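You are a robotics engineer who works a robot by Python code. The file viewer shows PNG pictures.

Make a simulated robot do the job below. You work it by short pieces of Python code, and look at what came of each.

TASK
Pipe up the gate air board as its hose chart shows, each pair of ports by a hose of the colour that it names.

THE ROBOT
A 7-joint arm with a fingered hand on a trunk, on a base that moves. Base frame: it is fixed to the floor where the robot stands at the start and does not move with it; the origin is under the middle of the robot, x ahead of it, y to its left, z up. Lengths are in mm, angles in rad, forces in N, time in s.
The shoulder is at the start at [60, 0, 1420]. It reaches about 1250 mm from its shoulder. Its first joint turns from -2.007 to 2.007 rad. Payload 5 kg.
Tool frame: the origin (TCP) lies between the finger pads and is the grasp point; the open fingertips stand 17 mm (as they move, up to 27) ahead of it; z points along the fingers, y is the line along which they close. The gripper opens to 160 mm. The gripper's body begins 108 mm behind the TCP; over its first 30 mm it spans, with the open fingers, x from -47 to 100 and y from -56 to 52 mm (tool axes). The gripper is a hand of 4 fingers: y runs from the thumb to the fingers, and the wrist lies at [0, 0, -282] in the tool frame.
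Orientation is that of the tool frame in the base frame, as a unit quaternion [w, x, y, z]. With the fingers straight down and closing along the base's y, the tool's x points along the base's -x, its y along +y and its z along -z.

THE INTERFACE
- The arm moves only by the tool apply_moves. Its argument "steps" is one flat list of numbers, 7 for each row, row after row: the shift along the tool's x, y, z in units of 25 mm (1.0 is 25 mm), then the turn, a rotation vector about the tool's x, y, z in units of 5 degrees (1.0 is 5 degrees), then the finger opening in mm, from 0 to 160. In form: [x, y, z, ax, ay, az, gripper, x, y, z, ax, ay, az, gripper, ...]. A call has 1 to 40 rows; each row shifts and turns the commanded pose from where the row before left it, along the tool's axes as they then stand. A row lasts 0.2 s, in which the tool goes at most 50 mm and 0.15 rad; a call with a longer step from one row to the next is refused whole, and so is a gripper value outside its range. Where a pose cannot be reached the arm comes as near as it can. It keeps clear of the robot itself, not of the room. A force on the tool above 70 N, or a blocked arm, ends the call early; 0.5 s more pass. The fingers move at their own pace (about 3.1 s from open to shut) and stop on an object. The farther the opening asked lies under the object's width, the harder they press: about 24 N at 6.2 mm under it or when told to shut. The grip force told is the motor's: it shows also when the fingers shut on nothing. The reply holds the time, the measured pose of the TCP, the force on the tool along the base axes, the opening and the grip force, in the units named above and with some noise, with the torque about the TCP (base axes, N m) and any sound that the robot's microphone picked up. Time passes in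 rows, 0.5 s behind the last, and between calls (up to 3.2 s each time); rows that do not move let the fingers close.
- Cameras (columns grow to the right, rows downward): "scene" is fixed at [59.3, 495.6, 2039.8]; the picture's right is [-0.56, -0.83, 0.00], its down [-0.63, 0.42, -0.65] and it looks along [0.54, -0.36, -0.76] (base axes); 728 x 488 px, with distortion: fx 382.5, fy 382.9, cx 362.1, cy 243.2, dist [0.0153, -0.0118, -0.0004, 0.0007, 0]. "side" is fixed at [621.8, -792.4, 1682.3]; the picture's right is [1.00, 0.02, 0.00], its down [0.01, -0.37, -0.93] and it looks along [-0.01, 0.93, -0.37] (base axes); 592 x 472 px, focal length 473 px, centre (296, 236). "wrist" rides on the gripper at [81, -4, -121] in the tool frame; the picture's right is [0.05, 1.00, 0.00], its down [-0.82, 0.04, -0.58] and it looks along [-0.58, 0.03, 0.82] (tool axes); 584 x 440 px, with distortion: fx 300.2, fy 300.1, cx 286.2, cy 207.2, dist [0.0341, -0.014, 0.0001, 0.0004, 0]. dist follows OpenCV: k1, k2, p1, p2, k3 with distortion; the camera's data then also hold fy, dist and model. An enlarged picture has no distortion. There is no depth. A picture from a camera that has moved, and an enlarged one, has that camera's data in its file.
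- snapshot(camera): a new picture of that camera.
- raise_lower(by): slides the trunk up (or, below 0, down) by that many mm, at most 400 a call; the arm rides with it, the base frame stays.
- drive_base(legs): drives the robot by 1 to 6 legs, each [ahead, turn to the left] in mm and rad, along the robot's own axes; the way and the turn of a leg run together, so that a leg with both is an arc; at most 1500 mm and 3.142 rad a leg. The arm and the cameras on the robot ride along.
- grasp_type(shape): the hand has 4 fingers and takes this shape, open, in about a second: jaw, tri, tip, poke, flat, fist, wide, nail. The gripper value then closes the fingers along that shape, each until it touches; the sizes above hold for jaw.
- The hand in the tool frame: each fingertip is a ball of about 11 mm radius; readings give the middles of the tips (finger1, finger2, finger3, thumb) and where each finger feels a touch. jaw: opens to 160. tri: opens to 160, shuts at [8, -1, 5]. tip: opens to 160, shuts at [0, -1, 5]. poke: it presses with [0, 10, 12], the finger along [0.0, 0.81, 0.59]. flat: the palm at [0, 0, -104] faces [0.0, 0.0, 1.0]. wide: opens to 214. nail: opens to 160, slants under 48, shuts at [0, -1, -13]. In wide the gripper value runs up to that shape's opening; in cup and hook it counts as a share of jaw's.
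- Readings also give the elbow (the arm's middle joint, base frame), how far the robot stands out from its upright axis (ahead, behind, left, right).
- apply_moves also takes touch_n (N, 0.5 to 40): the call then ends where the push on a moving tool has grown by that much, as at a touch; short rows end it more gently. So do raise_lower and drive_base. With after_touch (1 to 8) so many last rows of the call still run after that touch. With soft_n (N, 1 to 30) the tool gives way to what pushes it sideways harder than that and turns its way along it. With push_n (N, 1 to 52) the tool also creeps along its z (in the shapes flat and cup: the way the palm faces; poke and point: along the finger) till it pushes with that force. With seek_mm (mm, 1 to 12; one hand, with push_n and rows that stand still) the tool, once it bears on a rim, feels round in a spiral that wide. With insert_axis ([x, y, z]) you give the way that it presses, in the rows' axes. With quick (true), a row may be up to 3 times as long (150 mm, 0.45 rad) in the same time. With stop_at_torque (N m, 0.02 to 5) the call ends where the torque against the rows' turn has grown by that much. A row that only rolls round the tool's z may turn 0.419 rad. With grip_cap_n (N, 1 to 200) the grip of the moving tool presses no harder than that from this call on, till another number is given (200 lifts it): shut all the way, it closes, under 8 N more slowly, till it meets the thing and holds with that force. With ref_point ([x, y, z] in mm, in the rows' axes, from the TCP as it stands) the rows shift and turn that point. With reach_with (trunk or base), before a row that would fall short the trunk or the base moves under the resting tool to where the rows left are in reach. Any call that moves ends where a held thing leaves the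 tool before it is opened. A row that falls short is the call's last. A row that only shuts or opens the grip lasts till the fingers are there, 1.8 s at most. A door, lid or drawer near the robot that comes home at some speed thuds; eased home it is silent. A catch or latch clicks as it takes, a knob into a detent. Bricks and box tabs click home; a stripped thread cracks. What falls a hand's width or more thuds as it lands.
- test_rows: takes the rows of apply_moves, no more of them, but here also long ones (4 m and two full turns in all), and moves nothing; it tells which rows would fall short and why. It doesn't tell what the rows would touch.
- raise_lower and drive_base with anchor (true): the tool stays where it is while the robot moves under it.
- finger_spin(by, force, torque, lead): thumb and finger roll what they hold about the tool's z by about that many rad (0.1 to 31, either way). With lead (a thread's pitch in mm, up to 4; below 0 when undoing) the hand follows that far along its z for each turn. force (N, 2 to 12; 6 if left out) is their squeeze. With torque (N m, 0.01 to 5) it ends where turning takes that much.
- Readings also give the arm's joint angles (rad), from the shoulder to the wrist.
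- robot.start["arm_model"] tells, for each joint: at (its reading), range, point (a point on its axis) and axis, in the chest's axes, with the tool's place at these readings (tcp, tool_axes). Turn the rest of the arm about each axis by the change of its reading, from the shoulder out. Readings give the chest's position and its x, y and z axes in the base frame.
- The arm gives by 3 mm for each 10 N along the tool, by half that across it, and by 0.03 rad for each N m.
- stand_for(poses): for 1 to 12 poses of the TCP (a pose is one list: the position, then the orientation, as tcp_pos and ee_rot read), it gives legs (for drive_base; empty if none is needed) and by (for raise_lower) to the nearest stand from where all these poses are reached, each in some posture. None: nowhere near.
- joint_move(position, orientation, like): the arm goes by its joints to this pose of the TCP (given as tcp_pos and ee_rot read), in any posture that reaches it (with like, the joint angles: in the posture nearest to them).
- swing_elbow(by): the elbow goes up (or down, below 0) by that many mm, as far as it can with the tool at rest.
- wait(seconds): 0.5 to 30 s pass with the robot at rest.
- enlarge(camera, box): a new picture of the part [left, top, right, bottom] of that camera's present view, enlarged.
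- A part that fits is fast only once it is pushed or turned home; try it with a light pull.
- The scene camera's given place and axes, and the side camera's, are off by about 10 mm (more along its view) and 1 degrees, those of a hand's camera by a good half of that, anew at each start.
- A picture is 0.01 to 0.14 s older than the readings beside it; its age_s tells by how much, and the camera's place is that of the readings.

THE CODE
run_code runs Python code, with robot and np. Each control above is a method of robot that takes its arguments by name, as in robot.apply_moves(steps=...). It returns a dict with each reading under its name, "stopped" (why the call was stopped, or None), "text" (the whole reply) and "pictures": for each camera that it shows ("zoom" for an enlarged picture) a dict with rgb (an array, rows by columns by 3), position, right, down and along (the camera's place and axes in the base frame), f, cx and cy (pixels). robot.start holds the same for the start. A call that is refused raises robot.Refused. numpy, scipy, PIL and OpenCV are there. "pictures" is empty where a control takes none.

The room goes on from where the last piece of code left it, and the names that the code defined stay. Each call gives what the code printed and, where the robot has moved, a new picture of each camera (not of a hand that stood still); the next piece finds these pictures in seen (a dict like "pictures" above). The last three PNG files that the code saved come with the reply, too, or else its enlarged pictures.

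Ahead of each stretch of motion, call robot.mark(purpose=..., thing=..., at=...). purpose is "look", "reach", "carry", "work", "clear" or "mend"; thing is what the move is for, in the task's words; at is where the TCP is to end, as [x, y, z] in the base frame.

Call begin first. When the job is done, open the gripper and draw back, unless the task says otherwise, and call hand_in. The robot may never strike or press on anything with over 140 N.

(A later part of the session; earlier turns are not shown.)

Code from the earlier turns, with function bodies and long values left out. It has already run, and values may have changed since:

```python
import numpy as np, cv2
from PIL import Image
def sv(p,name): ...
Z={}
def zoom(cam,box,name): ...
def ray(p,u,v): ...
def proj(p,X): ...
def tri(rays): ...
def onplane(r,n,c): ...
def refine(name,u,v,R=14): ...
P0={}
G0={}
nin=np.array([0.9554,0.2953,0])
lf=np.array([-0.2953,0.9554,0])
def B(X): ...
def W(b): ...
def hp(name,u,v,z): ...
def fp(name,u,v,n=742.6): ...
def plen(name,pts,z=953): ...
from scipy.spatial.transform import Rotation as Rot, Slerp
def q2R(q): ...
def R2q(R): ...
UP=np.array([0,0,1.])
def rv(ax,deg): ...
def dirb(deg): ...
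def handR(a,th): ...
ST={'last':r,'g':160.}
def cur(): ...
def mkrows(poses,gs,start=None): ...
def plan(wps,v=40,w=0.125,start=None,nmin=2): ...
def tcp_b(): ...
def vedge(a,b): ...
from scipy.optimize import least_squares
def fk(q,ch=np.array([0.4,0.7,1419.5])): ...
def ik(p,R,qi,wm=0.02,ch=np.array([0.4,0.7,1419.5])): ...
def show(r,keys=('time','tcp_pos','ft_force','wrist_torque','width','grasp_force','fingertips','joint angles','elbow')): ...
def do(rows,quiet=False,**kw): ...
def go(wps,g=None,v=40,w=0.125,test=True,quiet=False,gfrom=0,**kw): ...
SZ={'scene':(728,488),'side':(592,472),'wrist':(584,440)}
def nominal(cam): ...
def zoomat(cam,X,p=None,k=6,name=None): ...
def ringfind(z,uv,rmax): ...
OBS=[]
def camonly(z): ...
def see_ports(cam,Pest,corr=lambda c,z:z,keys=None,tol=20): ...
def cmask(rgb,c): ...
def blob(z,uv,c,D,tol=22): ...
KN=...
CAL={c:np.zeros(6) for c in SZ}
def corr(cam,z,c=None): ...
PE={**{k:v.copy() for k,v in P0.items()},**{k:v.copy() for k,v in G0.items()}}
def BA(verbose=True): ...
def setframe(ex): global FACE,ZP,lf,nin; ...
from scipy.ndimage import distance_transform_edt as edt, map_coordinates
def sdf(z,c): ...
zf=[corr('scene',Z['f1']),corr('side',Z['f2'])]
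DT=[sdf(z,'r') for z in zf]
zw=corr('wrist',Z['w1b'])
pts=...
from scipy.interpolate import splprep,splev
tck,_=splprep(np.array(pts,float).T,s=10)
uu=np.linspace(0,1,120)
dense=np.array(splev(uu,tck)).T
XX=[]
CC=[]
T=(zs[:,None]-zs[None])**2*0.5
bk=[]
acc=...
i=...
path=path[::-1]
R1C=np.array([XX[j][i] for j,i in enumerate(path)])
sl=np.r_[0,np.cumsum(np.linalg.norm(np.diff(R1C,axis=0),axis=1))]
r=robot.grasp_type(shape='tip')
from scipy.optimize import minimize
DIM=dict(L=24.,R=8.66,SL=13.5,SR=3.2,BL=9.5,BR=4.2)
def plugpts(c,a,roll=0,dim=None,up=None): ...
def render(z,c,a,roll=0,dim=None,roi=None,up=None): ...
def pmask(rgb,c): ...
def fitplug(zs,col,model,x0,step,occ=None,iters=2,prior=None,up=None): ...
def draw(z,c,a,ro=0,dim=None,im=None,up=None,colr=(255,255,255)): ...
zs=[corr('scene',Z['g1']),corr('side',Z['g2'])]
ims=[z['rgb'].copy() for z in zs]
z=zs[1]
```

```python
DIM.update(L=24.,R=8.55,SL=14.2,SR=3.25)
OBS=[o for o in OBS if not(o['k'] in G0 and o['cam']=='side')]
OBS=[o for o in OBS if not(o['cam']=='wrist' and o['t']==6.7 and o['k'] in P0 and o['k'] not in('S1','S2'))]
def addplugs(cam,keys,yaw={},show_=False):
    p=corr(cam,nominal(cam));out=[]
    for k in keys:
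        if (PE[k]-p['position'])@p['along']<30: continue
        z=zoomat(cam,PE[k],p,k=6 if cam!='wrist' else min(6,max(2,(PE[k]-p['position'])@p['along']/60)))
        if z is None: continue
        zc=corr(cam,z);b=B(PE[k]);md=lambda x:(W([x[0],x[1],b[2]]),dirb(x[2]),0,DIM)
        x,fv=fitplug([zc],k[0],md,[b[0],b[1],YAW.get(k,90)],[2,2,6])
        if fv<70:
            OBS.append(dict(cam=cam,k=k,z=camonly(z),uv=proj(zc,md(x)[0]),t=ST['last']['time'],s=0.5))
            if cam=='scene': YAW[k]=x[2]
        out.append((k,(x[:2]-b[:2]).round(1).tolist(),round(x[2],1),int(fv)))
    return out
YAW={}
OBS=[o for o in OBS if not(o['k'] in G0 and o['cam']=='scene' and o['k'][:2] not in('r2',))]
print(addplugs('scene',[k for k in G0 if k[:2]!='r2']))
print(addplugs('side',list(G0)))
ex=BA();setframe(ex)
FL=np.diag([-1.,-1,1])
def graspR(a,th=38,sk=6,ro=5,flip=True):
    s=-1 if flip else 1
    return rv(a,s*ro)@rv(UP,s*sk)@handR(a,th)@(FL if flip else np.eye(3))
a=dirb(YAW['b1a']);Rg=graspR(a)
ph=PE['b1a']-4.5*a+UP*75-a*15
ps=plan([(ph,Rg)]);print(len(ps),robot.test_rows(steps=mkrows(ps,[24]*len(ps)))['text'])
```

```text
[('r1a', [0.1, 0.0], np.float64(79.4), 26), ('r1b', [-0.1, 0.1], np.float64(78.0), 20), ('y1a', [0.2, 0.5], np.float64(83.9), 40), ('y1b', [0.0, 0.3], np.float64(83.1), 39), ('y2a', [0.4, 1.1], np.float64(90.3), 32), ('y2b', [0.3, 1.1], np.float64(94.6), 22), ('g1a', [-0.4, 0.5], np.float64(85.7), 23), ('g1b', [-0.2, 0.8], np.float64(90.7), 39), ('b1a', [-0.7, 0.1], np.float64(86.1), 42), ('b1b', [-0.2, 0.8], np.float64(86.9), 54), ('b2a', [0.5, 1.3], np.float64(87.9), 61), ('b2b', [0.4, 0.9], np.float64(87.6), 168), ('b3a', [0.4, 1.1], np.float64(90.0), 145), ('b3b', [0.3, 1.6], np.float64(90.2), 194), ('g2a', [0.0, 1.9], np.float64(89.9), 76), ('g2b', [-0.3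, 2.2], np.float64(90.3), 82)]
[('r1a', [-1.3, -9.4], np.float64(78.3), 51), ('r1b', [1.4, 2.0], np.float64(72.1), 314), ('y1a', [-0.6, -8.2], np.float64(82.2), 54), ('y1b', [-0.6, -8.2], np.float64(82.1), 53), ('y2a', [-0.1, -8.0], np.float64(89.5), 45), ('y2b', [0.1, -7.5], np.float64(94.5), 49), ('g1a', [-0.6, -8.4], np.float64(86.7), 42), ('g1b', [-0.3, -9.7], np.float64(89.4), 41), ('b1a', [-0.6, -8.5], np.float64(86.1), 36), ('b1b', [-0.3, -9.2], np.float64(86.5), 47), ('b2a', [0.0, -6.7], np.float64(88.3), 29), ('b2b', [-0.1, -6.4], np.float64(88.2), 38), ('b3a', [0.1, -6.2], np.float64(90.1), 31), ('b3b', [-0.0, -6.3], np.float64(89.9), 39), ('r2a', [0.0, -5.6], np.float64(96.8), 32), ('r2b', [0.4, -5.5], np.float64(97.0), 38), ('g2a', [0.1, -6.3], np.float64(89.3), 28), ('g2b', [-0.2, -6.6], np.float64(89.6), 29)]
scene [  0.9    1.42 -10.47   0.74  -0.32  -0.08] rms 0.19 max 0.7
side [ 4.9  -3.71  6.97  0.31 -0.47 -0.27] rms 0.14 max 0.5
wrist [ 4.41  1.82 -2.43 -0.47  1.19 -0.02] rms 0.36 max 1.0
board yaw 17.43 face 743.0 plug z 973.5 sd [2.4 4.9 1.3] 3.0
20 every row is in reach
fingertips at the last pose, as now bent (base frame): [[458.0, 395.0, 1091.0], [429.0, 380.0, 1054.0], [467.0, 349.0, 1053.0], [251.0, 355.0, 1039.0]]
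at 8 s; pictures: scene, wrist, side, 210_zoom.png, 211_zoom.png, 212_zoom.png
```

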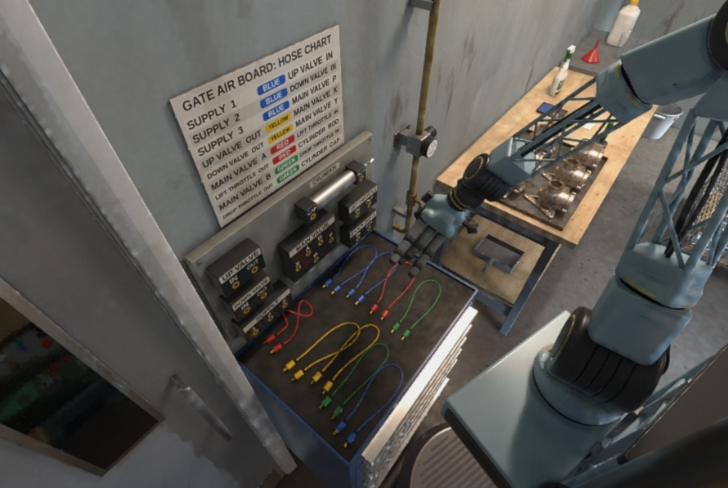

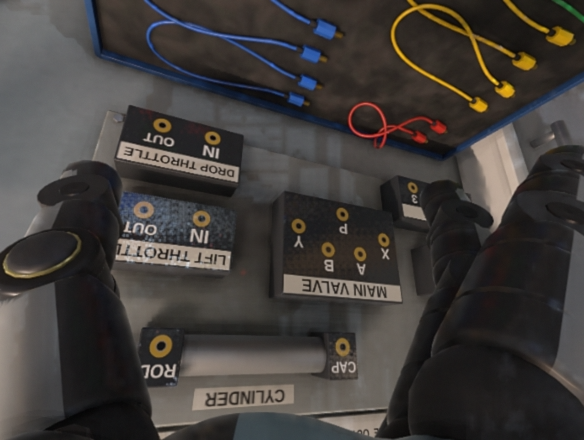

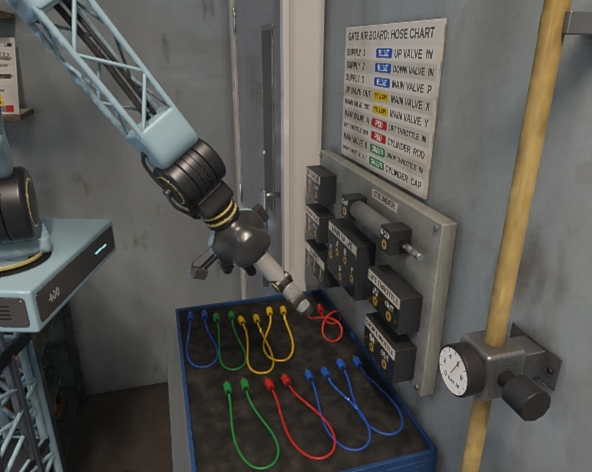

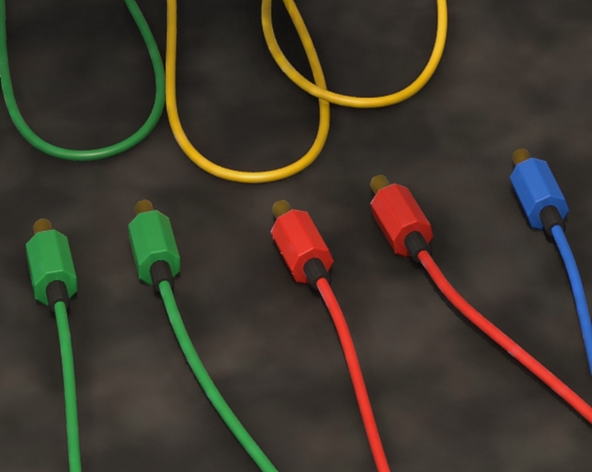

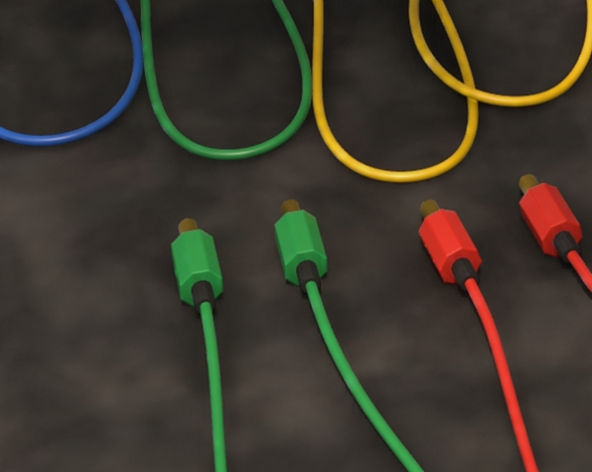

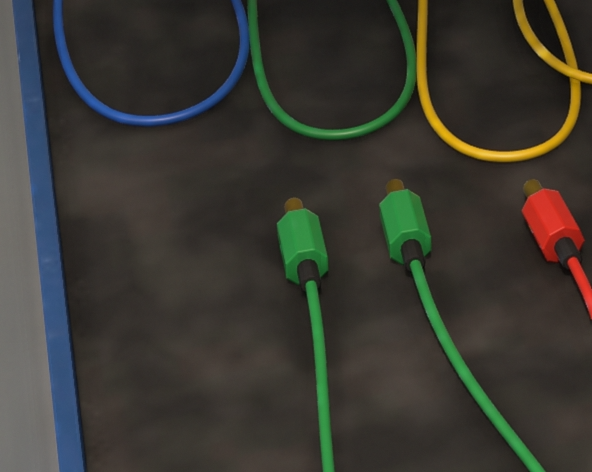

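```python
def go(wps,g=None,v=40,w=0.125,test=True,quiet=False,gfrom=0,still=1,**kw):
    ps=plan(wps,v,w);ps=ps+[ps[-1]]*still;g=ST['g'] if g is None else g
    rows=mkrows(ps,[ST['g'] if i<gfrom else g for i in range(len(ps))])
    if test:
        t=robot.test_rows(steps=rows)['text']
        if not t.startswith('every row'): print('NOT MOVED',t);return None
    r=do(rows,quiet,**kw)
    if not quiet: print('err',(B(r['tcp_pos'])-B(wps[-1][0])).round(1),np.degrees(Rot.from_matrix(q2R(r['ee_rot'])@wps[-1][1].T).as_rotvec()).round(2))
    return r
a=dirb(YAW['b1a']);Rg=graspR(a)
ph=PE['b1a']-4.5*a+UP*75-a*15
r=go([(ph,Rg)],g=24)
print(addplugs('wrist',['b1a','b1b','g1a','g1b','y2a','y2b']))
p,R=cur()
zoomat('side',p-R[:,2]*50,corr('side',nominal('side')),k=4,name='g1')
zoomat('scene',p-R[:,2]*50,corr('scene',nominal('scene')),k=5,name='g2')
zoomat('wrist',p,corr('wrist',nominal('wrist')),k=2.5,name='g3')
```

```text
stopped: None | B [ 434.4  243.5 1050.7]
{'time': 12.3, 'tcp_pos': [341.5, 362.5, 1050.7], 'ft_force': [-0.8, 0.6, 1.1], 'wrist_torque': [-0.01, 0.02, -0.02], 'width': 24.0, 'grasp_force': 0.1, 'fingertips': [[29.4, 121.9, -13.0], [0.0, 23.1, 5.9], [-30.0, 121.8, -13.4], [0.4, -24.9, 4.0]], 'joint angles': [0.429, 1.361, 1.004, 2.531, 0.572, -0.569, -0.716], 'elbow': [522.3, -173.2, 1500.3]}
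["joints allow a turn about the tool's z of: [1.571, -5.236]"]
err [-0.3 -1.2  2.1] [ 0.02  0.03 -0.03]
[('b1a', [-2.3, -3.9], np.float64(84.8), 54), ('b1b', [0.4, 0.8], np.float64(87.1), 377), ('g1a', [-31.4, 22.1], np.float64(119.5), 530), ('g1b', [-3.2, -2.3], np.float64(90.4), 52), ('y2a', [-8.1, -2.3], np.float64(88.9), 47), ('y2b', [27.7, 52.8], np.float64(-174.3), 0)]
at 12 s; pictures: scene, wrist, side, g1.png, g2.png, g3.png
```

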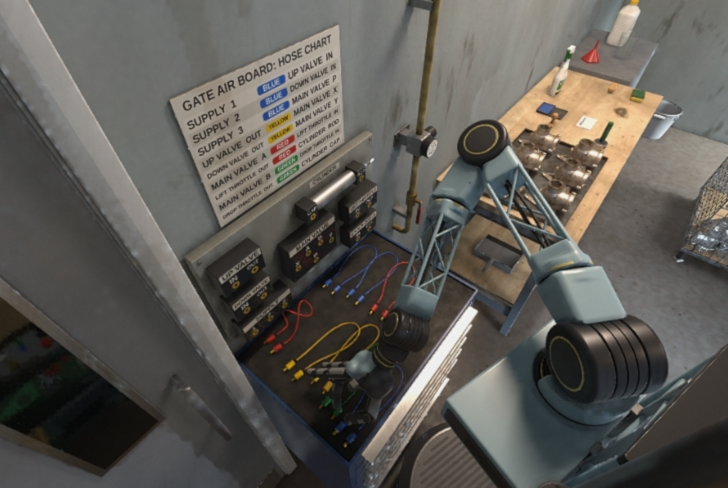

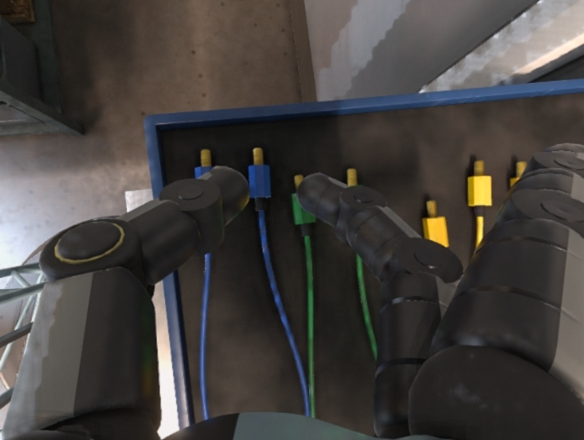

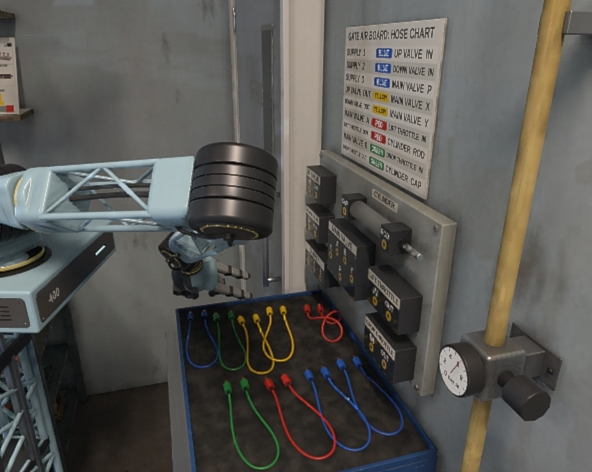

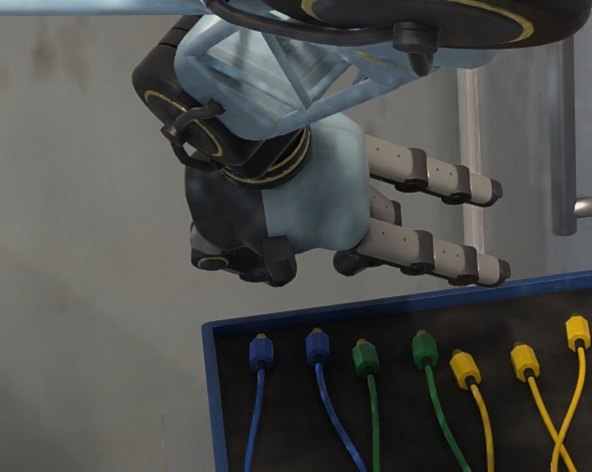

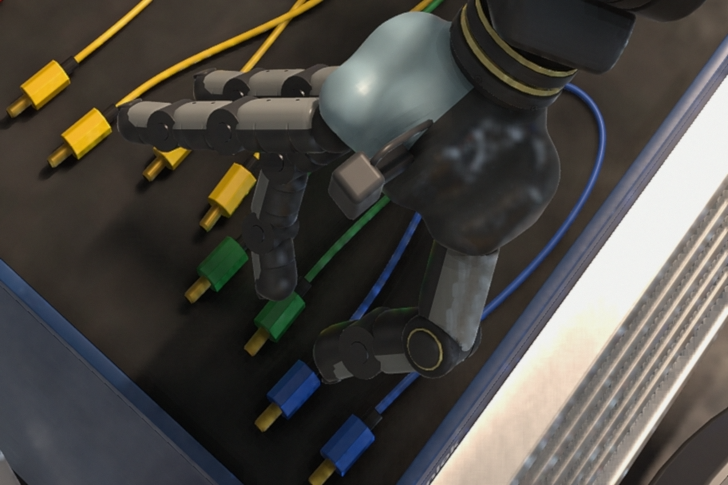

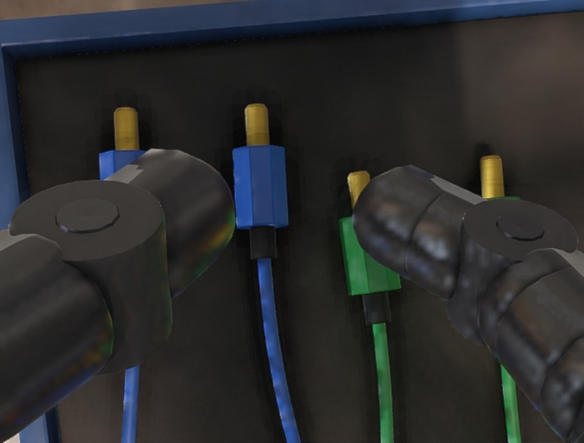

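```python
OBS=[o for o in OBS if not(o['cam']=='wrist' and o['t']==12.3 and o['k']=='y2b')]
ex=BA();setframe(ex)
def totool(z,uv,xpl):
    p,R=cur();o,d=ray(z,*uv);o=R.T@(o-p);d=R.T@d;return onplane((o,d),[1,0,0],xpl).round(1)
zg=corr('wrist',Z['g3']);zw=corr('wrist',seen['wrist'])
print('thumb DIP',totool(zg,(87,215),13),'PIP',totool(zw,(88,240),15),'finger DIP',totool(zg,(520,225),11),'PIP',totool(zw,(432,258),12))
p,R=cur();tips=np.array(ST['last']['fingertips']);im=Z['g3']['rgb'].copy()
for t,rr in [(tips[1],11),(tips[3],13)]:
    X=p+R@t;uv=proj(zg,X);cv2.circle(im,(int(uv[0]),int(uv[1])),int(zg['f']*rr/np.linalg.norm(X-zg['position'])),(255,255,0),1,cv2.LINE_AA)
for k in ['b1a','b1b','g1b','g1a']: draw(zg,PE[k],dirb(YAW[k]),im=im);print(k,B(PE[k]).round(1))
Image.fromarray(im).save('o1.png')
```

```text
scene [  1.71   2.46 -13.99   0.8   -0.1    0.03] rms 0.27 max 1.1
side [-3.04 -5.79 -0.05  0.16 -0.21 -0.21] rms 0.16 max 0.5
wrist [ 5.36  1.62 -8.64 -0.32  0.81 -0.05] rms 0.44 max 1.8
board yaw 17.19 face 739.4 plug z 972.6 sd [1.  1.4 1.4] 1.6
thumb DIP [ 13.  -35.  -18.8] PIP [ 15.  -58.8 -52.3] finger DIP [ 11.   41.  -12.6] PIP [ 12.   56.2 -51.5]
b1a [431.6 264.  972.7]
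b1b [392.  267.4 972.5]
g1b [463.4 240.  972.3]
g1a [504.8 240.2 972.6]
at 12 s; pictures: o1.png
```

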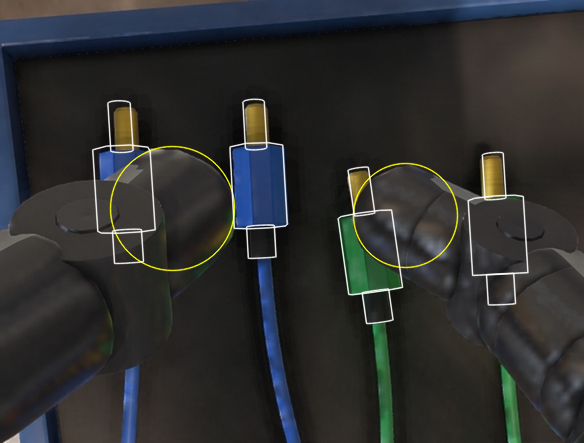

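```python
PIN=np.array([0,0,5.])
def occmask(z,grow=1.0):
    p,R=cur();t=np.array(ST['last']['fingertips']);m=np.zeros(z['rgb'].shape[:2],np.uint8)
    for c,d,rr in [(t[1],np.array([0,18,-18.5]),11),(t[3],np.array([0,-10.5,-23]),13)]:
        for s in np.linspace(0,1.6,9):
            X=p+R@(c+s*d);D=np.linalg.norm(X-z['position'])
            if (X-z['position'])@z['along']<10: continue
            uv=proj(z,X);cv2.circle(m,(int(uv[0]),int(uv[1])),int(z['f']*(rr+grow)/D),1,-1)
    hsv=cv2.cvtColor(z['rgb'],cv2.COLOR_RGB2HSV)
    return (m*(hsv[...,1]<100)).astype(np.float32)
def look_plug(cam,c,yaw,col,name='o1',k=None,zfree=False):
    p=corr(cam,nominal(cam));D=(c-p['position'])@p['along']
    z=corr(cam,zoomat(cam,c,p,k=k or (6 if cam!='wrist' else min(6,max(2,D/55)))));b=B(c)
    md=lambda x:(W([x[0],x[1],b[2]]),dirb(x[2]),0,DIM)
    x,fv=fitplug([z],col,md,[b[0],b[1],yaw],[2,2,6],occ=[occmask(z)] if cam=='wrist' else None,iters=3)
    if name: Image.fromarray(draw(z,*md(x))).save(name+'.png')
    print(cam,'plug',x.round(1),'moved',(x[:2]-b[:2]).round(1),'fit',round(fv));return md(x)[0],x[2]
def grasp_pose(c,R,a,back=5.5,tray=None):
    tray=c[2]-8 if tray is None else tray
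    p=c-back*a-R@PIN
    low=min((R@[0,-21,4.])[2]-13,(R@[0,19,6.])[2]-11)
    p[2]=tray-low;return p
c,yw=look_plug('wrist',PE['b1a'],86,'b')
a=dirb(yw);Rg=graspR(a);pg=grasp_pose(c,Rg,a);print(B(pg))
r=go([(pg+UP*30,Rg),(pg+UP*8,Rg)],g=20,v=25,touch_n=None) if False else go([(pg+UP*30,Rg),(pg+UP*8,Rg)],g=20,v=20)
c2,yw2=look_plug('wrist',c,yw,'b')
```

```text
wrist plug [432.  263.4  85.2] moved [ 0.4 -0.6] fit 25
[430.58456333 254.88988573 982.68037366]
stopped: None | B [429.  255.3 991.8]
{'time': 13.8, 'tcp_pos': [334.4, 370.7, 991.8], 'ft_force': [0.2, 0.4, -0.5], 'wrist_torque': [0.0, 0.02, 0.0], 'width': 20.5, 'grasp_force': 0.2, 'fingertips': [[30.2, 125.4, -15.3], [-0.4, 20.6, 6.3], [-31.2, 120.8, -12.1], [-0.3, -23.0, 5.1]], 'joint angles': [0.405, 1.506, 0.92, 2.475, 0.445, -0.634, -0.709], 'elbow': [531.1, -165.1, 1425.1]}
["joints allow a turn about the tool's z of: [1.047, -5.061]"]
err [-1.6  0.4  1.1] [0.14 0.08 0.27]
wrist plug [432.8 264.2  85.2] moved [0.8 0.8] fit 38
at 14 s; pictures: scene, wrist, side, o1.png
```

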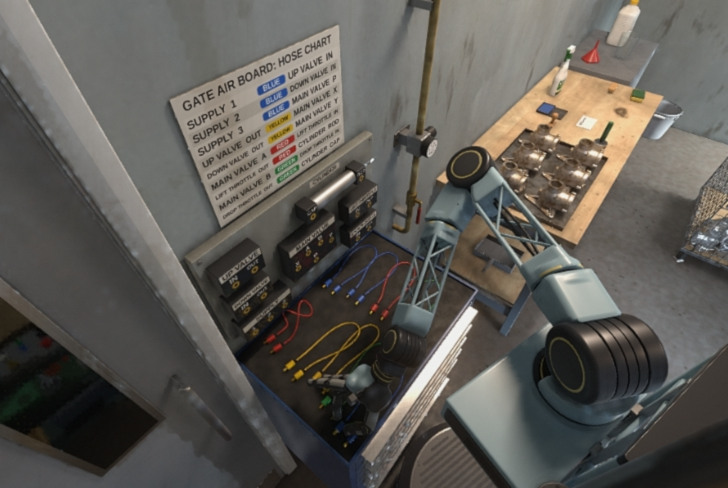

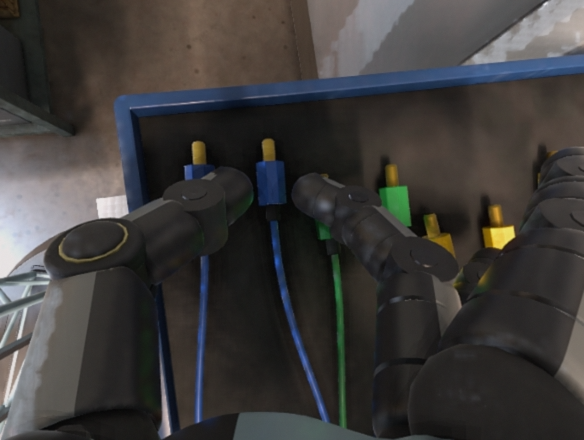

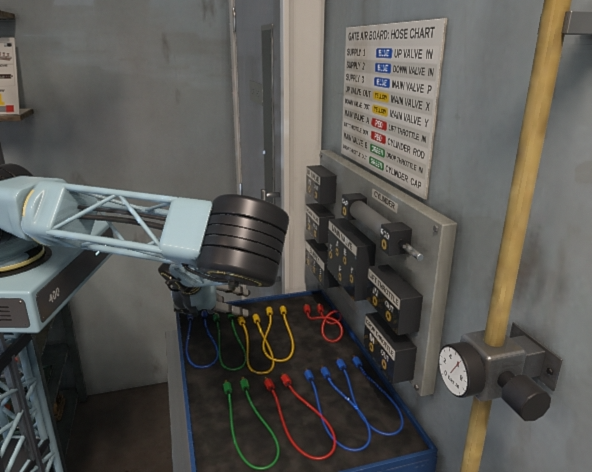

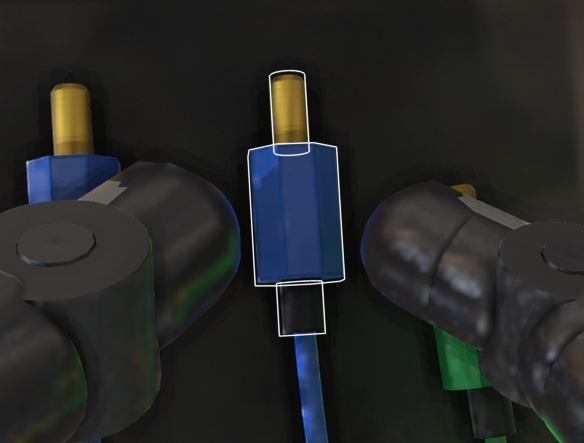

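```python
a=dirb(yw2);Rg=graspR(a);pg=grasp_pose(c2,Rg,a);print(B(pg))
r=do(mkrows([(pg+UP*7,Rg),(pg+UP*5.5,Rg),(pg+UP*3,Rg),(pg+UP*1,Rg),(pg-UP*1,Rg),(pg-UP*3,Rg)],[30,30,30,28,28,28]),touch_n=3)
c3,yw3=look_plug('wrist',c2,yw2,'b')
```

```text
[431.38527063 255.67799139 982.68037366]
stopped: stopped in row 4: the force on the tool changed by as much as was asked; the commanded pose now lies on the row's line, as far along as the tool got | B [433.1 258.6 988.5]
{'time': 15.2, 'tcp_pos': [337.3, 375.1, 988.5], 'ft_force': [-0.3, 0.2, -0.2], 'wrist_torque': [-0.01, -0.01, -0.02], 'width': 20.5, 'grasp_force': 9.6, 'fingertips': [[29.6, 115.8, -7.3], [0.1, 11.0, 2.2], [-29.3, 114.3, -5.7], [0.0, -18.1, 1.8]], 'joint angles': [0.4, 1.517, 0.916, 2.468, 0.438, -0.642, -0.702], 'elbow': [535.2, -161.6, 1420.7]}
['touch: [-, -, [-36.1, 107.3, -0.5], -]', "joints allow a turn about the tool's z of: [1.047, -5.061]", "stopped in row 4: the force on the tool changed by as much as was asked; the commanded pose now lies on the row's line, as far along as the tool got"]
wrist plug [432.3 262.8  84.6] moved [-0.5 -1.3] fit 28
at 15 s; pictures: scene, wrist, side, o1.png
```

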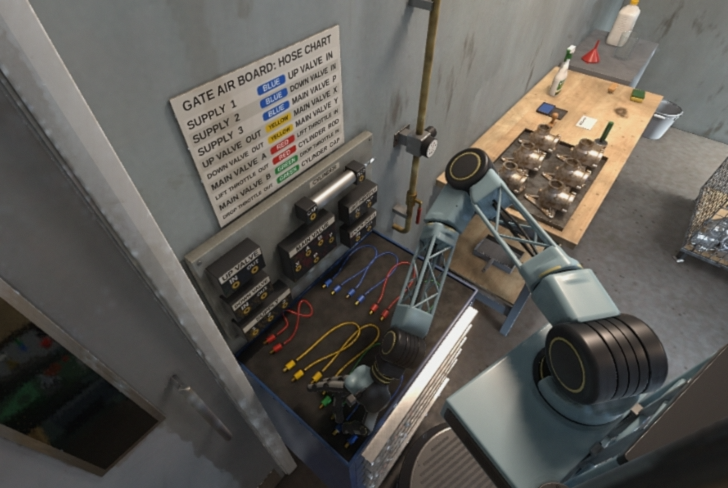

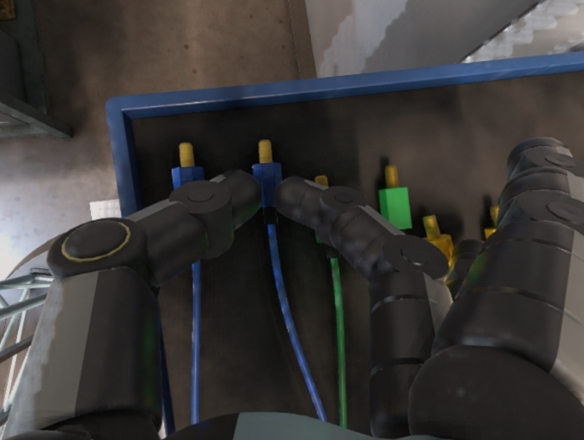

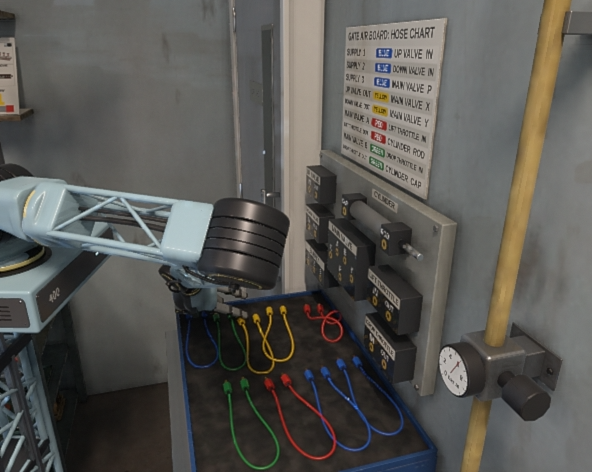

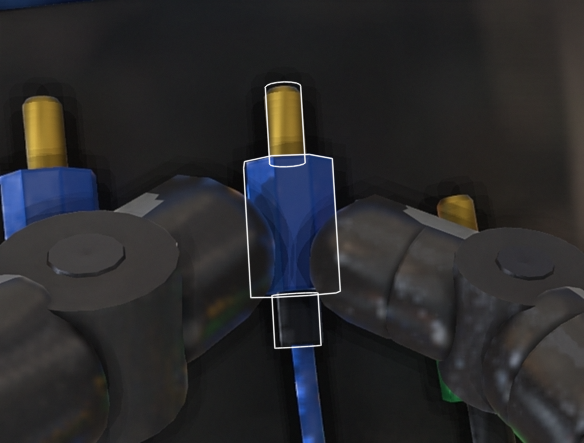

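```python
def segd(P,A,Bb):
    d=Bb-A;t=np.clip((P-A)@d/(d@d),0,1);return np.linalg.norm(P-(A+np.outer(t,d)),axis=1)
def caps(gap=18,idle=(122,-13)):
    f=np.array([0,11+gap/2,6.]);t=np.array([0,-13-gap/2,4.])
    C={'f2':[(f,np.array([0,37+gap/6,-12.6]),11),(np.array([0,37+gap/6,-12.6]),np.array([0,54,-51.5]),12),(np.array([0,54,-51.5]),np.array([0,36,-105.]),13)],
       'th':[(t,np.array([0,-31-gap/6,-19.]),13),(np.array([0,-31-gap/6,-19.]),np.array([0,-57,-52.]),14),(np.array([0,-57,-52.]),np.array([0,-30,-108.]),15)]}
    for nm,x in [('f1',30),('f3',-30)]: C[nm]=[(np.array([x,idle[0],idle[1]],float),np.array([x,36,-105.]),11.5)]
    C['cam']=[(np.array([84,-4,-124.]),np.array([45,0,-140.]),20)]
    C['palm']=[(np.array([-22,0,-135.]),np.array([22,0,-135.]),42),(np.array([0,0,-150.]),np.array([0,0,-290.]),45)]
    return C
def plugcloud(c,a):
    b,s,t=plugpts(c,a);return np.vstack([b[:8]*(1-u)+b[8:]*u for u in np.linspace(0,1,7)]+[s,t])
def clear(p,R,cloud,C=None):
    C=C or caps();L=(cloud-p)@R
    return {k:round(float(min(segd(L,A,Bb).min()-rr for A,Bb,rr in v)),1) for k,v in C.items()}
def lowest(p,R,C=None):
    C=C or caps();return {k:round(float(min(min((p+R@A)[2],(p+R@Bb)[2])-rr for A,Bb,rr in v)-(ZP-8)),1) for k,v in C.items()}
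cl=np.vstack([plugcloud(PE[k],dirb(YAW.get(k,90))) for k in ['y2a','y2b','g1a','y1b']])
p,R=cur();print('now',clear(p,R,cl,caps(idle=(114.3,-5.7))),clear(p,R,cl))
a=dirb(yw3)
for th,sk,ro in [(38,6,5),(38,6,9),(30,6,6),(30,8,7),(25,8,6),(38,-4,5),(38,0,7),(20,8,4)]:
    Rg=graspR(a,th,sk,ro);pg=grasp_pose(c3,Rg,a);print(th,sk,ro,clear(pg,Rg,cl)['f3'],clear(pg,Rg,cl,caps(idle=(114.3,-5.7)))['f3'],lowest(pg,Rg))
```

```text
now {'f2': 25.4, 'th': 73.8, 'f1': 43.2, 'f3': -3.4, 'cam': 151.1, 'palm': 110.1} {'f2': 25.4, 'th': 73.8, 'f1': 46.3, 'f3': 4.7, 'cam': 151.1, 'palm': 110.1}
38 6 5 -1.7 -9.6 {'f2': 4.1, 'th': 0.0, 'f1': 45.9, 'f3': 8.7, 'cam': 135.1, 'palm': 67.6}
38 6 9 6.0 -2.3 {'f2': 7.0, 'th': -0.0, 'f1': 55.6, 'f3': 18.3, 'cam': 135.0, 'palm': 67.5}
30 6 6 4.2 -4.7 {'f2': 4.7, 'th': 0.0, 'f1': 46.2, 'f3': 15.8, 'cam': 141.3, 'palm': 81.1}
30 8 7 4.5 -4.3 {'f2': 5.4, 'th': -0.0, 'f1': 48.7, 'f3': 18.0, 'cam': 141.2, 'palm': 80.7}
25 8 6 5.0 -4.1 {'f2': 4.6, 'th': 0.0, 'f1': 44.6, 'f3': 18.6, 'cam': 143.7, 'palm': 88.2}
38 -4 5 2.7 -3.3 {'f2': 4.1, 'th': 0.0, 'f1': 45.7, 'f3': 9.2, 'cam': 135.9, 'palm': 69.2}
38 0 7 5.9 -2.2 {'f2': 5.6, 'th': -0.0, 'f1': 50.7, 'f3': 14.0, 'cam': 135.8, 'palm': 69.0}
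20 8 4 3.8 -5.7 {'f2': 3.1, 'th': 0.1, 'f1': 37.9, 'f3': 16.9, 'cam': 143.3, 'palm': 94.7}
at 15 s; pictures: none, as the robot has not moved
```

```python
robot.mark(purpose='mend',thing='blue hose plug',at=[float(x) for x in c3.round()])
a=dirb(yw3);Rg=graspR(a,32,7,6);pg=grasp_pose(c3,Rg,a);print(B(pg),clear(pg,Rg,cl))
p,R=cur()
r=do(mkrows([(p+UP*3,R),(pg+UP*8,Slerp([0,1],Rot.from_matrix([R,Rg]))(.5).as_matrix()),(pg+UP*7,Rg),(pg+UP*4,Rg),(pg+UP*4,Rg)],[28]*5))
c4,yw4=look_plug('wrist',c3,yw3,'b')
```

```text
[430.78188305 254.8279017  983.2678595 ] {'f2': 25.0, 'th': 75.1, 'f1': 41.8, 'f3': 2.5, 'cam': 151.3, 'palm': 114.1}
stopped: None | B [429.9 253.8 987.1]
{'time': 16.5, 'tcp_pos': [335.7, 369.5, 987.1], 'ft_force': [-1.2, -0.6, 1.1], 'wrist_torque': [-0.04, -0.01, 0.01], 'width': 27.7, 'grasp_force': 0.1, 'fingertips': [[30.1, 124.1, -15.0], [-0.4, 24.5, 6.0], [-29.6, 122.0, -12.5], [0.1, -27.5, 4.1]], 'joint angles': [0.321, 1.466, 0.932, 2.484, 0.524, -0.749, -0.658], 'elbow': [545.1, -123.9, 1445.6]}
['touch: [-, [-5.7, 31.3, 13.3], -, -]', "joints allow a turn about the tool's z of: [1.222, -5.061]"]
wrist plug [432.3 263.6  85.5] moved [-0.1  0.7] fit 31
at 17 s; pictures: scene, wrist, side, o1.png
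```

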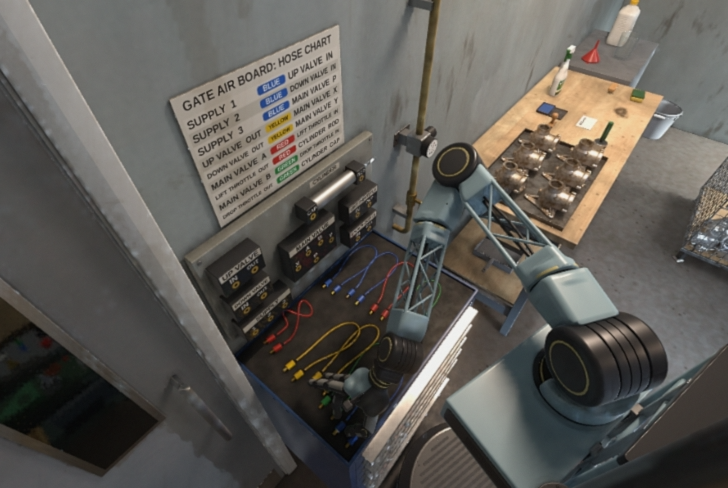

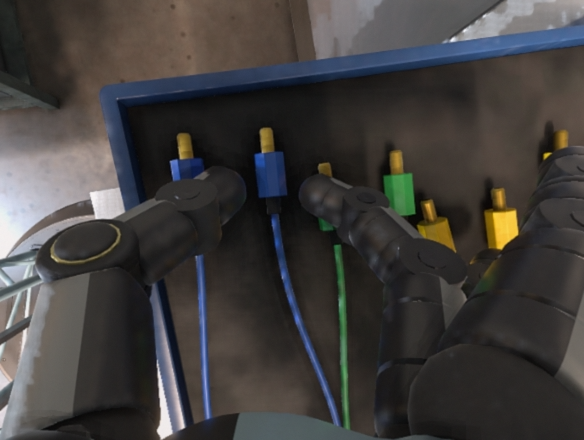

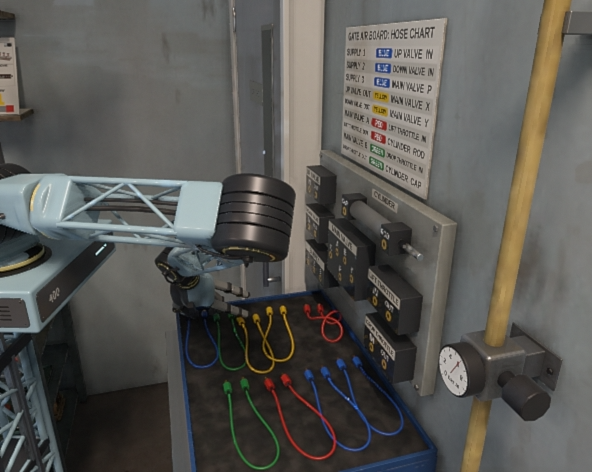

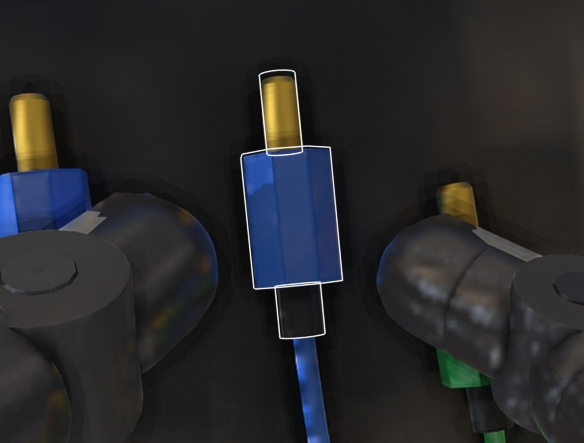

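```python
robot.mark(purpose='reach',thing='blue hose plug',at=[float(x) for x in pg.round()])
a=dirb(yw4);Rg=graspR(a,32,7,6);pg=grasp_pose(c4,Rg,a);print(B(pg))
r=do(mkrows([(pg+UP*3,Rg),(pg+UP*1.5,Rg),(pg,Rg),(pg-UP*1.5,Rg),(pg-UP*3,Rg),(pg-UP*4.5,Rg)],[21]*6),touch_n=3)
c5,yw5=look_plug('wrist',c4,yw4,'b')
```

```text
[430.85988091 255.51818959 983.2678595 ]
stopped: stopped in row 4: the force on the tool changed by as much as was asked; the commanded pose now lies on the row's line, as far along as the tool got | B [431.4 255.1 985.8]
{'time': 17.8, 'tcp_pos': [336.7, 371.2, 985.8], 'ft_force': [0.4, 0.2, -1.0], 'wrist_torque': [-0.02, 0.03, 0.0], 'width': 21.6, 'grasp_force': 0.0, 'fingertips': [[30.1, 124.1, -15.0], [-0.1, 22.2, 5.1], [-30.0, 124.7, -15.2], [0.0, -24.4, 4.6]], 'joint angles': [0.312, 1.463, 0.927, 2.475, 0.525, -0.735, -0.665], 'elbow': [545.2, -121.8, 1447.6]}
["joints allow a turn about the tool's z of: [1.222, -5.061]", "stopped in row 4: the force on the tool changed by as much as was asked; the commanded pose now lies on the row's line, as far along as the tool got"]
wrist plug [429.4 265.8  83.5] moved [-2.9  2.2] fit 45
at 18 s; pictures: scene, wrist, side, o1.png
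```

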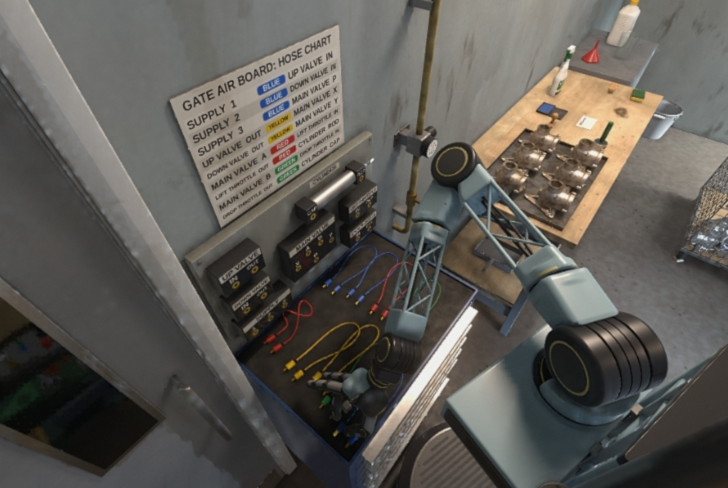

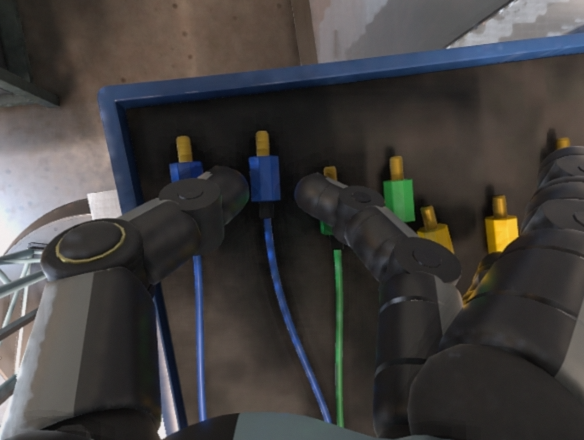

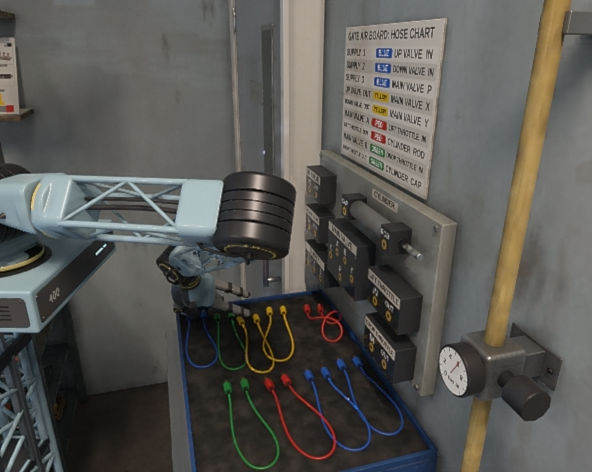

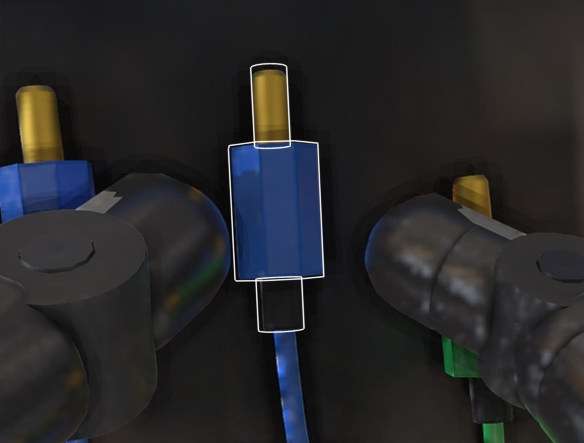

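```python
a=dirb(yw5);Rg=graspR(a,32,7,6);pg=grasp_pose(c5,Rg,a)+UP*0.7;print(B(pg))
r=do(mkrows([(pg,Rg),(pg,Rg),(pg,Rg),(pg,Rg)],[21,21,0,0]),grip_cap_n=10)
c6,yw6=look_plug('wrist',c5,yw5,'b')
```

```text
[427.66839338 257.80459766 983.9678595 ]
stopped: None | B [428.5 259.2 984.1]
{'time': 20.2, 'tcp_pos': [332.7, 374.3, 984.1], 'ft_force': [-0.6, 0.2, 3.3], 'wrist_torque': [0.03, -0.08, 0.0], 'width': 4.3, 'grasp_force': 5.3, 'fingertips': [[30.2, 114.0, -5.3], [0.4, 8.7, 5.4], [-30.2, 112.4, -5.8], [0.1, -14.4, 2.8]], 'joint angles': [0.312, 1.487, 0.934, 2.485, 0.51, -0.785, -0.634], 'elbow': [544.7, -120.4, 1437.3]}
['mean force: [0.05, 0.01, 0.94]', 'touch: [-, [-2.9, 2.6, 8.6], [-35.7, 111.5, 1.5], [-3.7, -7.3, 10.1]]', "joints allow a turn about the tool's z of: [1.047, -5.061]"]
wrist plug [428.3 264.2  80.4] moved [-1.  -1.6] fit 38
at 20 s; pictures: scene, wrist, side, o1.png
```

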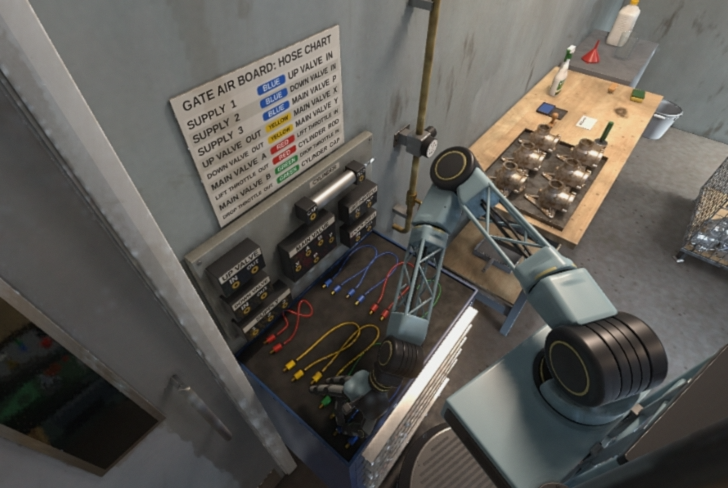

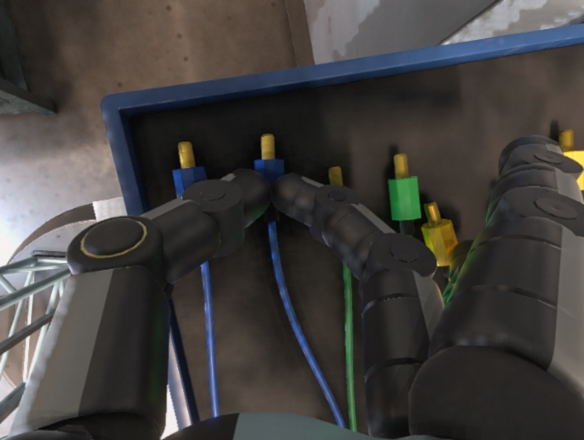

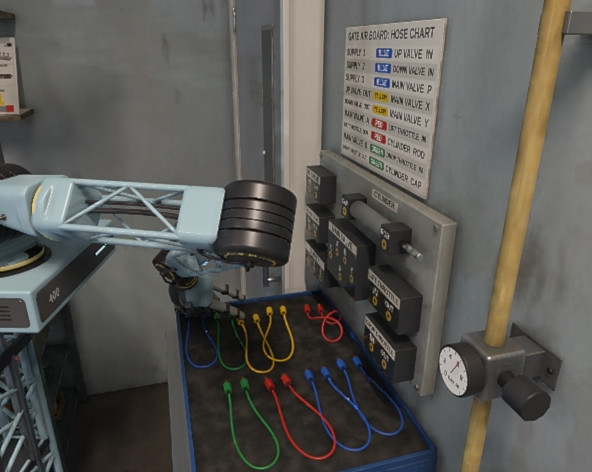

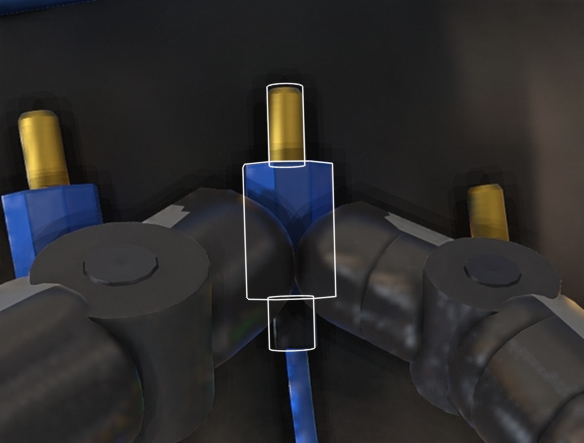

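```python
import inspect
p,R=cur()
for t in [[-2.9,2.6,8.6],[-35.7,111.5,1.5],[-3.7,-7.3,10.1]]: print(B(p+R@np.array(t)).round(1))
ZFIX=[967.7,0.5]
def BA(verbose=True):
    keys=[k for k in PE if sum(o['k']==k for o in OBS)>=1];idx={k:i for i,k in enumerate(keys)}
    cams=list(SZ);pk=[k for k in keys if k in P0];gk=[k for k in keys if k in G0]
    ts=sorted({o['t'] for o in OBS if o['cam']=='wrist'});ti={t:i for i,t in enumerate(ts)}
    pre=[]
    for o in OBS+KN:
        z=o['z'];M=np.stack([z['right'],z['down'],z['along']],1);_,d=ray(z,*o['uv']);d=M.T@d
        pre.append((cams.index(o['cam']),idx.get(o.get('k'),-1),M,np.array(z['position'],float),d[:2]/d[2],o.get('s',0.4),o.get('X',np.zeros(3)),ti[o['t']] if o['cam']=='wrist' and 'X' not in o else -1))
    ci,pi,Ms,Cs,ds,ss,Xk,tt=[np.array(a) for a in zip(*pre)]
    nk=len(keys);Xp=np.array([PE[k] for k in keys]);pidx=[idx[k] for k in pk];gidx=[idx[k] for k in gk]
    def f(x,parts=False):
        c=x[:18].reshape(3,6);X=x[18:18+3*nk].reshape(-1,3);ex=x[18+3*nk:18+3*nk+3];dv=np.vstack([x[21+3*nk:].reshape(-1,6),np.zeros(6)])
        cc=c[ci]+dv[tt];Xw=np.where(pi[:,None]>=0,X[pi],Xk)
        Y=np.einsum('nji,nj->ni',Ms,Xw-Cs)-cc[:,:3];Y=Rot.from_rotvec(np.radians(cc[:,3:])).inv().apply(Y)
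        e=(Y[:,:2]/Y[:,2:]-ds)*Y[:,2:]
        if parts: return e,dv
        n=np.array([np.cos(ex[0]),np.sin(ex[0]),0])
        return np.r_[(e/ss[:,None]).ravel(),(c/np.array([[10,10,15,1,1,1],[10,10,15,1,1,1],[6,6,8,.6,.6,.6]])).ravel(),(X[pidx]@n-ex[1])/0.3,(X[gidx,2]-ex[2])/0.3,(ex[2]-ZFIX[0])/ZFIX[1],(dv[:-1]/[.7,.7,.7,.2,.2,.2]).ravel(),((X-Xp)/100).ravel(),[(ex[1]+0-v)/s for v,s in FFIX]]
    x0=np.r_[np.concatenate([CAL[c] for c in cams]),Xp.ravel(),np.arctan2(nin[1],nin[0]),FACE,ZFIX[0],np.zeros(6*len(ts))]
    s=least_squares(f,x0,loss='soft_l1',f_scale=2,x_scale='jac');x=s.x
    for i,c in enumerate(cams): CAL[c]=x[6*i:6*i+6]
    for k in keys: PE[k]=x[18+3*idx[k]:21+3*idx[k]]
    e,dv=f(x,True);C=np.linalg.pinv(s.jac.T@s.jac);sd_=np.sqrt(np.diag(C))
    ex=x[18+3*nk:21+3*nk]
    if verbose:
        for i,c in enumerate(cams): print(c,CAL[c].round(2),'rms',np.sqrt((e[ci==i]**2).mean()).round(2),'max',np.abs(e[ci==i]).max().round(1))
        print('board yaw',np.degrees(ex[0]).round(2),'face',ex[1].round(1),'plug z',ex[2].round(1),'sd',sd_[18:21].round(1),sd_[18+3*nk+2].round(1),'view shifts',np.abs(dv).max(0).round(2))
    return ex
FFIX=[]
OBS=[o for o in OBS if not(o['cam']=='wrist' and o['t']==6.7 and o['k'] in P0)]
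for o in OBS:
    if o['cam']=='wrist' and o['t']==6.7: o['s']=1.5
ex=BA();setframe(ex)
c6[2]=ZP
c7,yw7=look_plug('wrist',c6,yw6,'b',name=None)
a=dirb(yw7);Rg=graspR(a,30,7,6.5);pg=grasp_pose(c7,Rg,a,back=5);print(B(pg),lowest(pg,Rg))
robot.mark(purpose='mend',thing='blue hose plug',at=[float(x) for x in pg.round()])
r=do(mkrows([(p+UP*1.5,R),(p+UP*1.5,R),(pg+UP*6,Rg),(pg+UP*3.5,Rg),(pg+UP*1.5,Rg),(pg+UP*.5,Rg),(pg+UP*.5,Rg)],[26]*7))
c8,yw8=look_plug('wrist',c7,yw7,'b')
```

```text
[432.4 260.6 975.6]
[531.5 204.4 975.3]
[423.  263.  972.9]
scene [  3.55   2.42 -12.64   0.71  -0.3   -0.  ] rms 0.28 max 1.4
side [-1.65 -2.65 -1.77  0.18 -0.21 -0.35] rms 0.14 max 0.6
wrist [ 5.47  2.16 -5.72 -0.1   0.79 -0.03] rms 0.33 max 1.1
board yaw 17.38 face 741.6 plug z 967.8 sd [1.3 1.5 1.2] 0.5 view shifts [0.15 0.65 0.54 0.15 0.15 0.24]
wrist plug [430.6 263.1  80.5] moved [1.4 0.3] fit 33
[428.57576871 255.85718876 978.59805738] {'f2': 4.9, 'th': -0.1, 'f1': 47.3, 'f3': 16.8, 'cam': 141.2, 'palm': 80.8}
stopped: None | B [429.8 254.7 981.2]
{'time': 22.4, 'tcp_pos': [334.1, 371.4, 981.2], 'ft_force': [3.9, 1.5, 15.8], 'wrist_torque': [0.07, 0.26, -0.06], 'width': 28.3, 'grasp_force': 0.0, 'fingertips': [[29.9, 123.8, -14.1], [-0.1, 24.0, 5.9], [-29.9, 123.7, -14.1], [-0.2, -24.4, 3.6]], 'joint angles': [0.293, 1.499, 0.941, 2.492, 0.524, -0.857, -0.588], 'elbow': [547.8, -111.7, 1431.4]}
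['touch: [-, -, -, [-6.7, -25.7, 17.0]]', "joints allow a turn about the tool's z of: [1.047, -5.061]"]
wrist plug [430.7 261.6  81. ] moved [ 0.1 -1.5] fit 21
at 22 s; pictures: scene, wrist, side, o1.png
```

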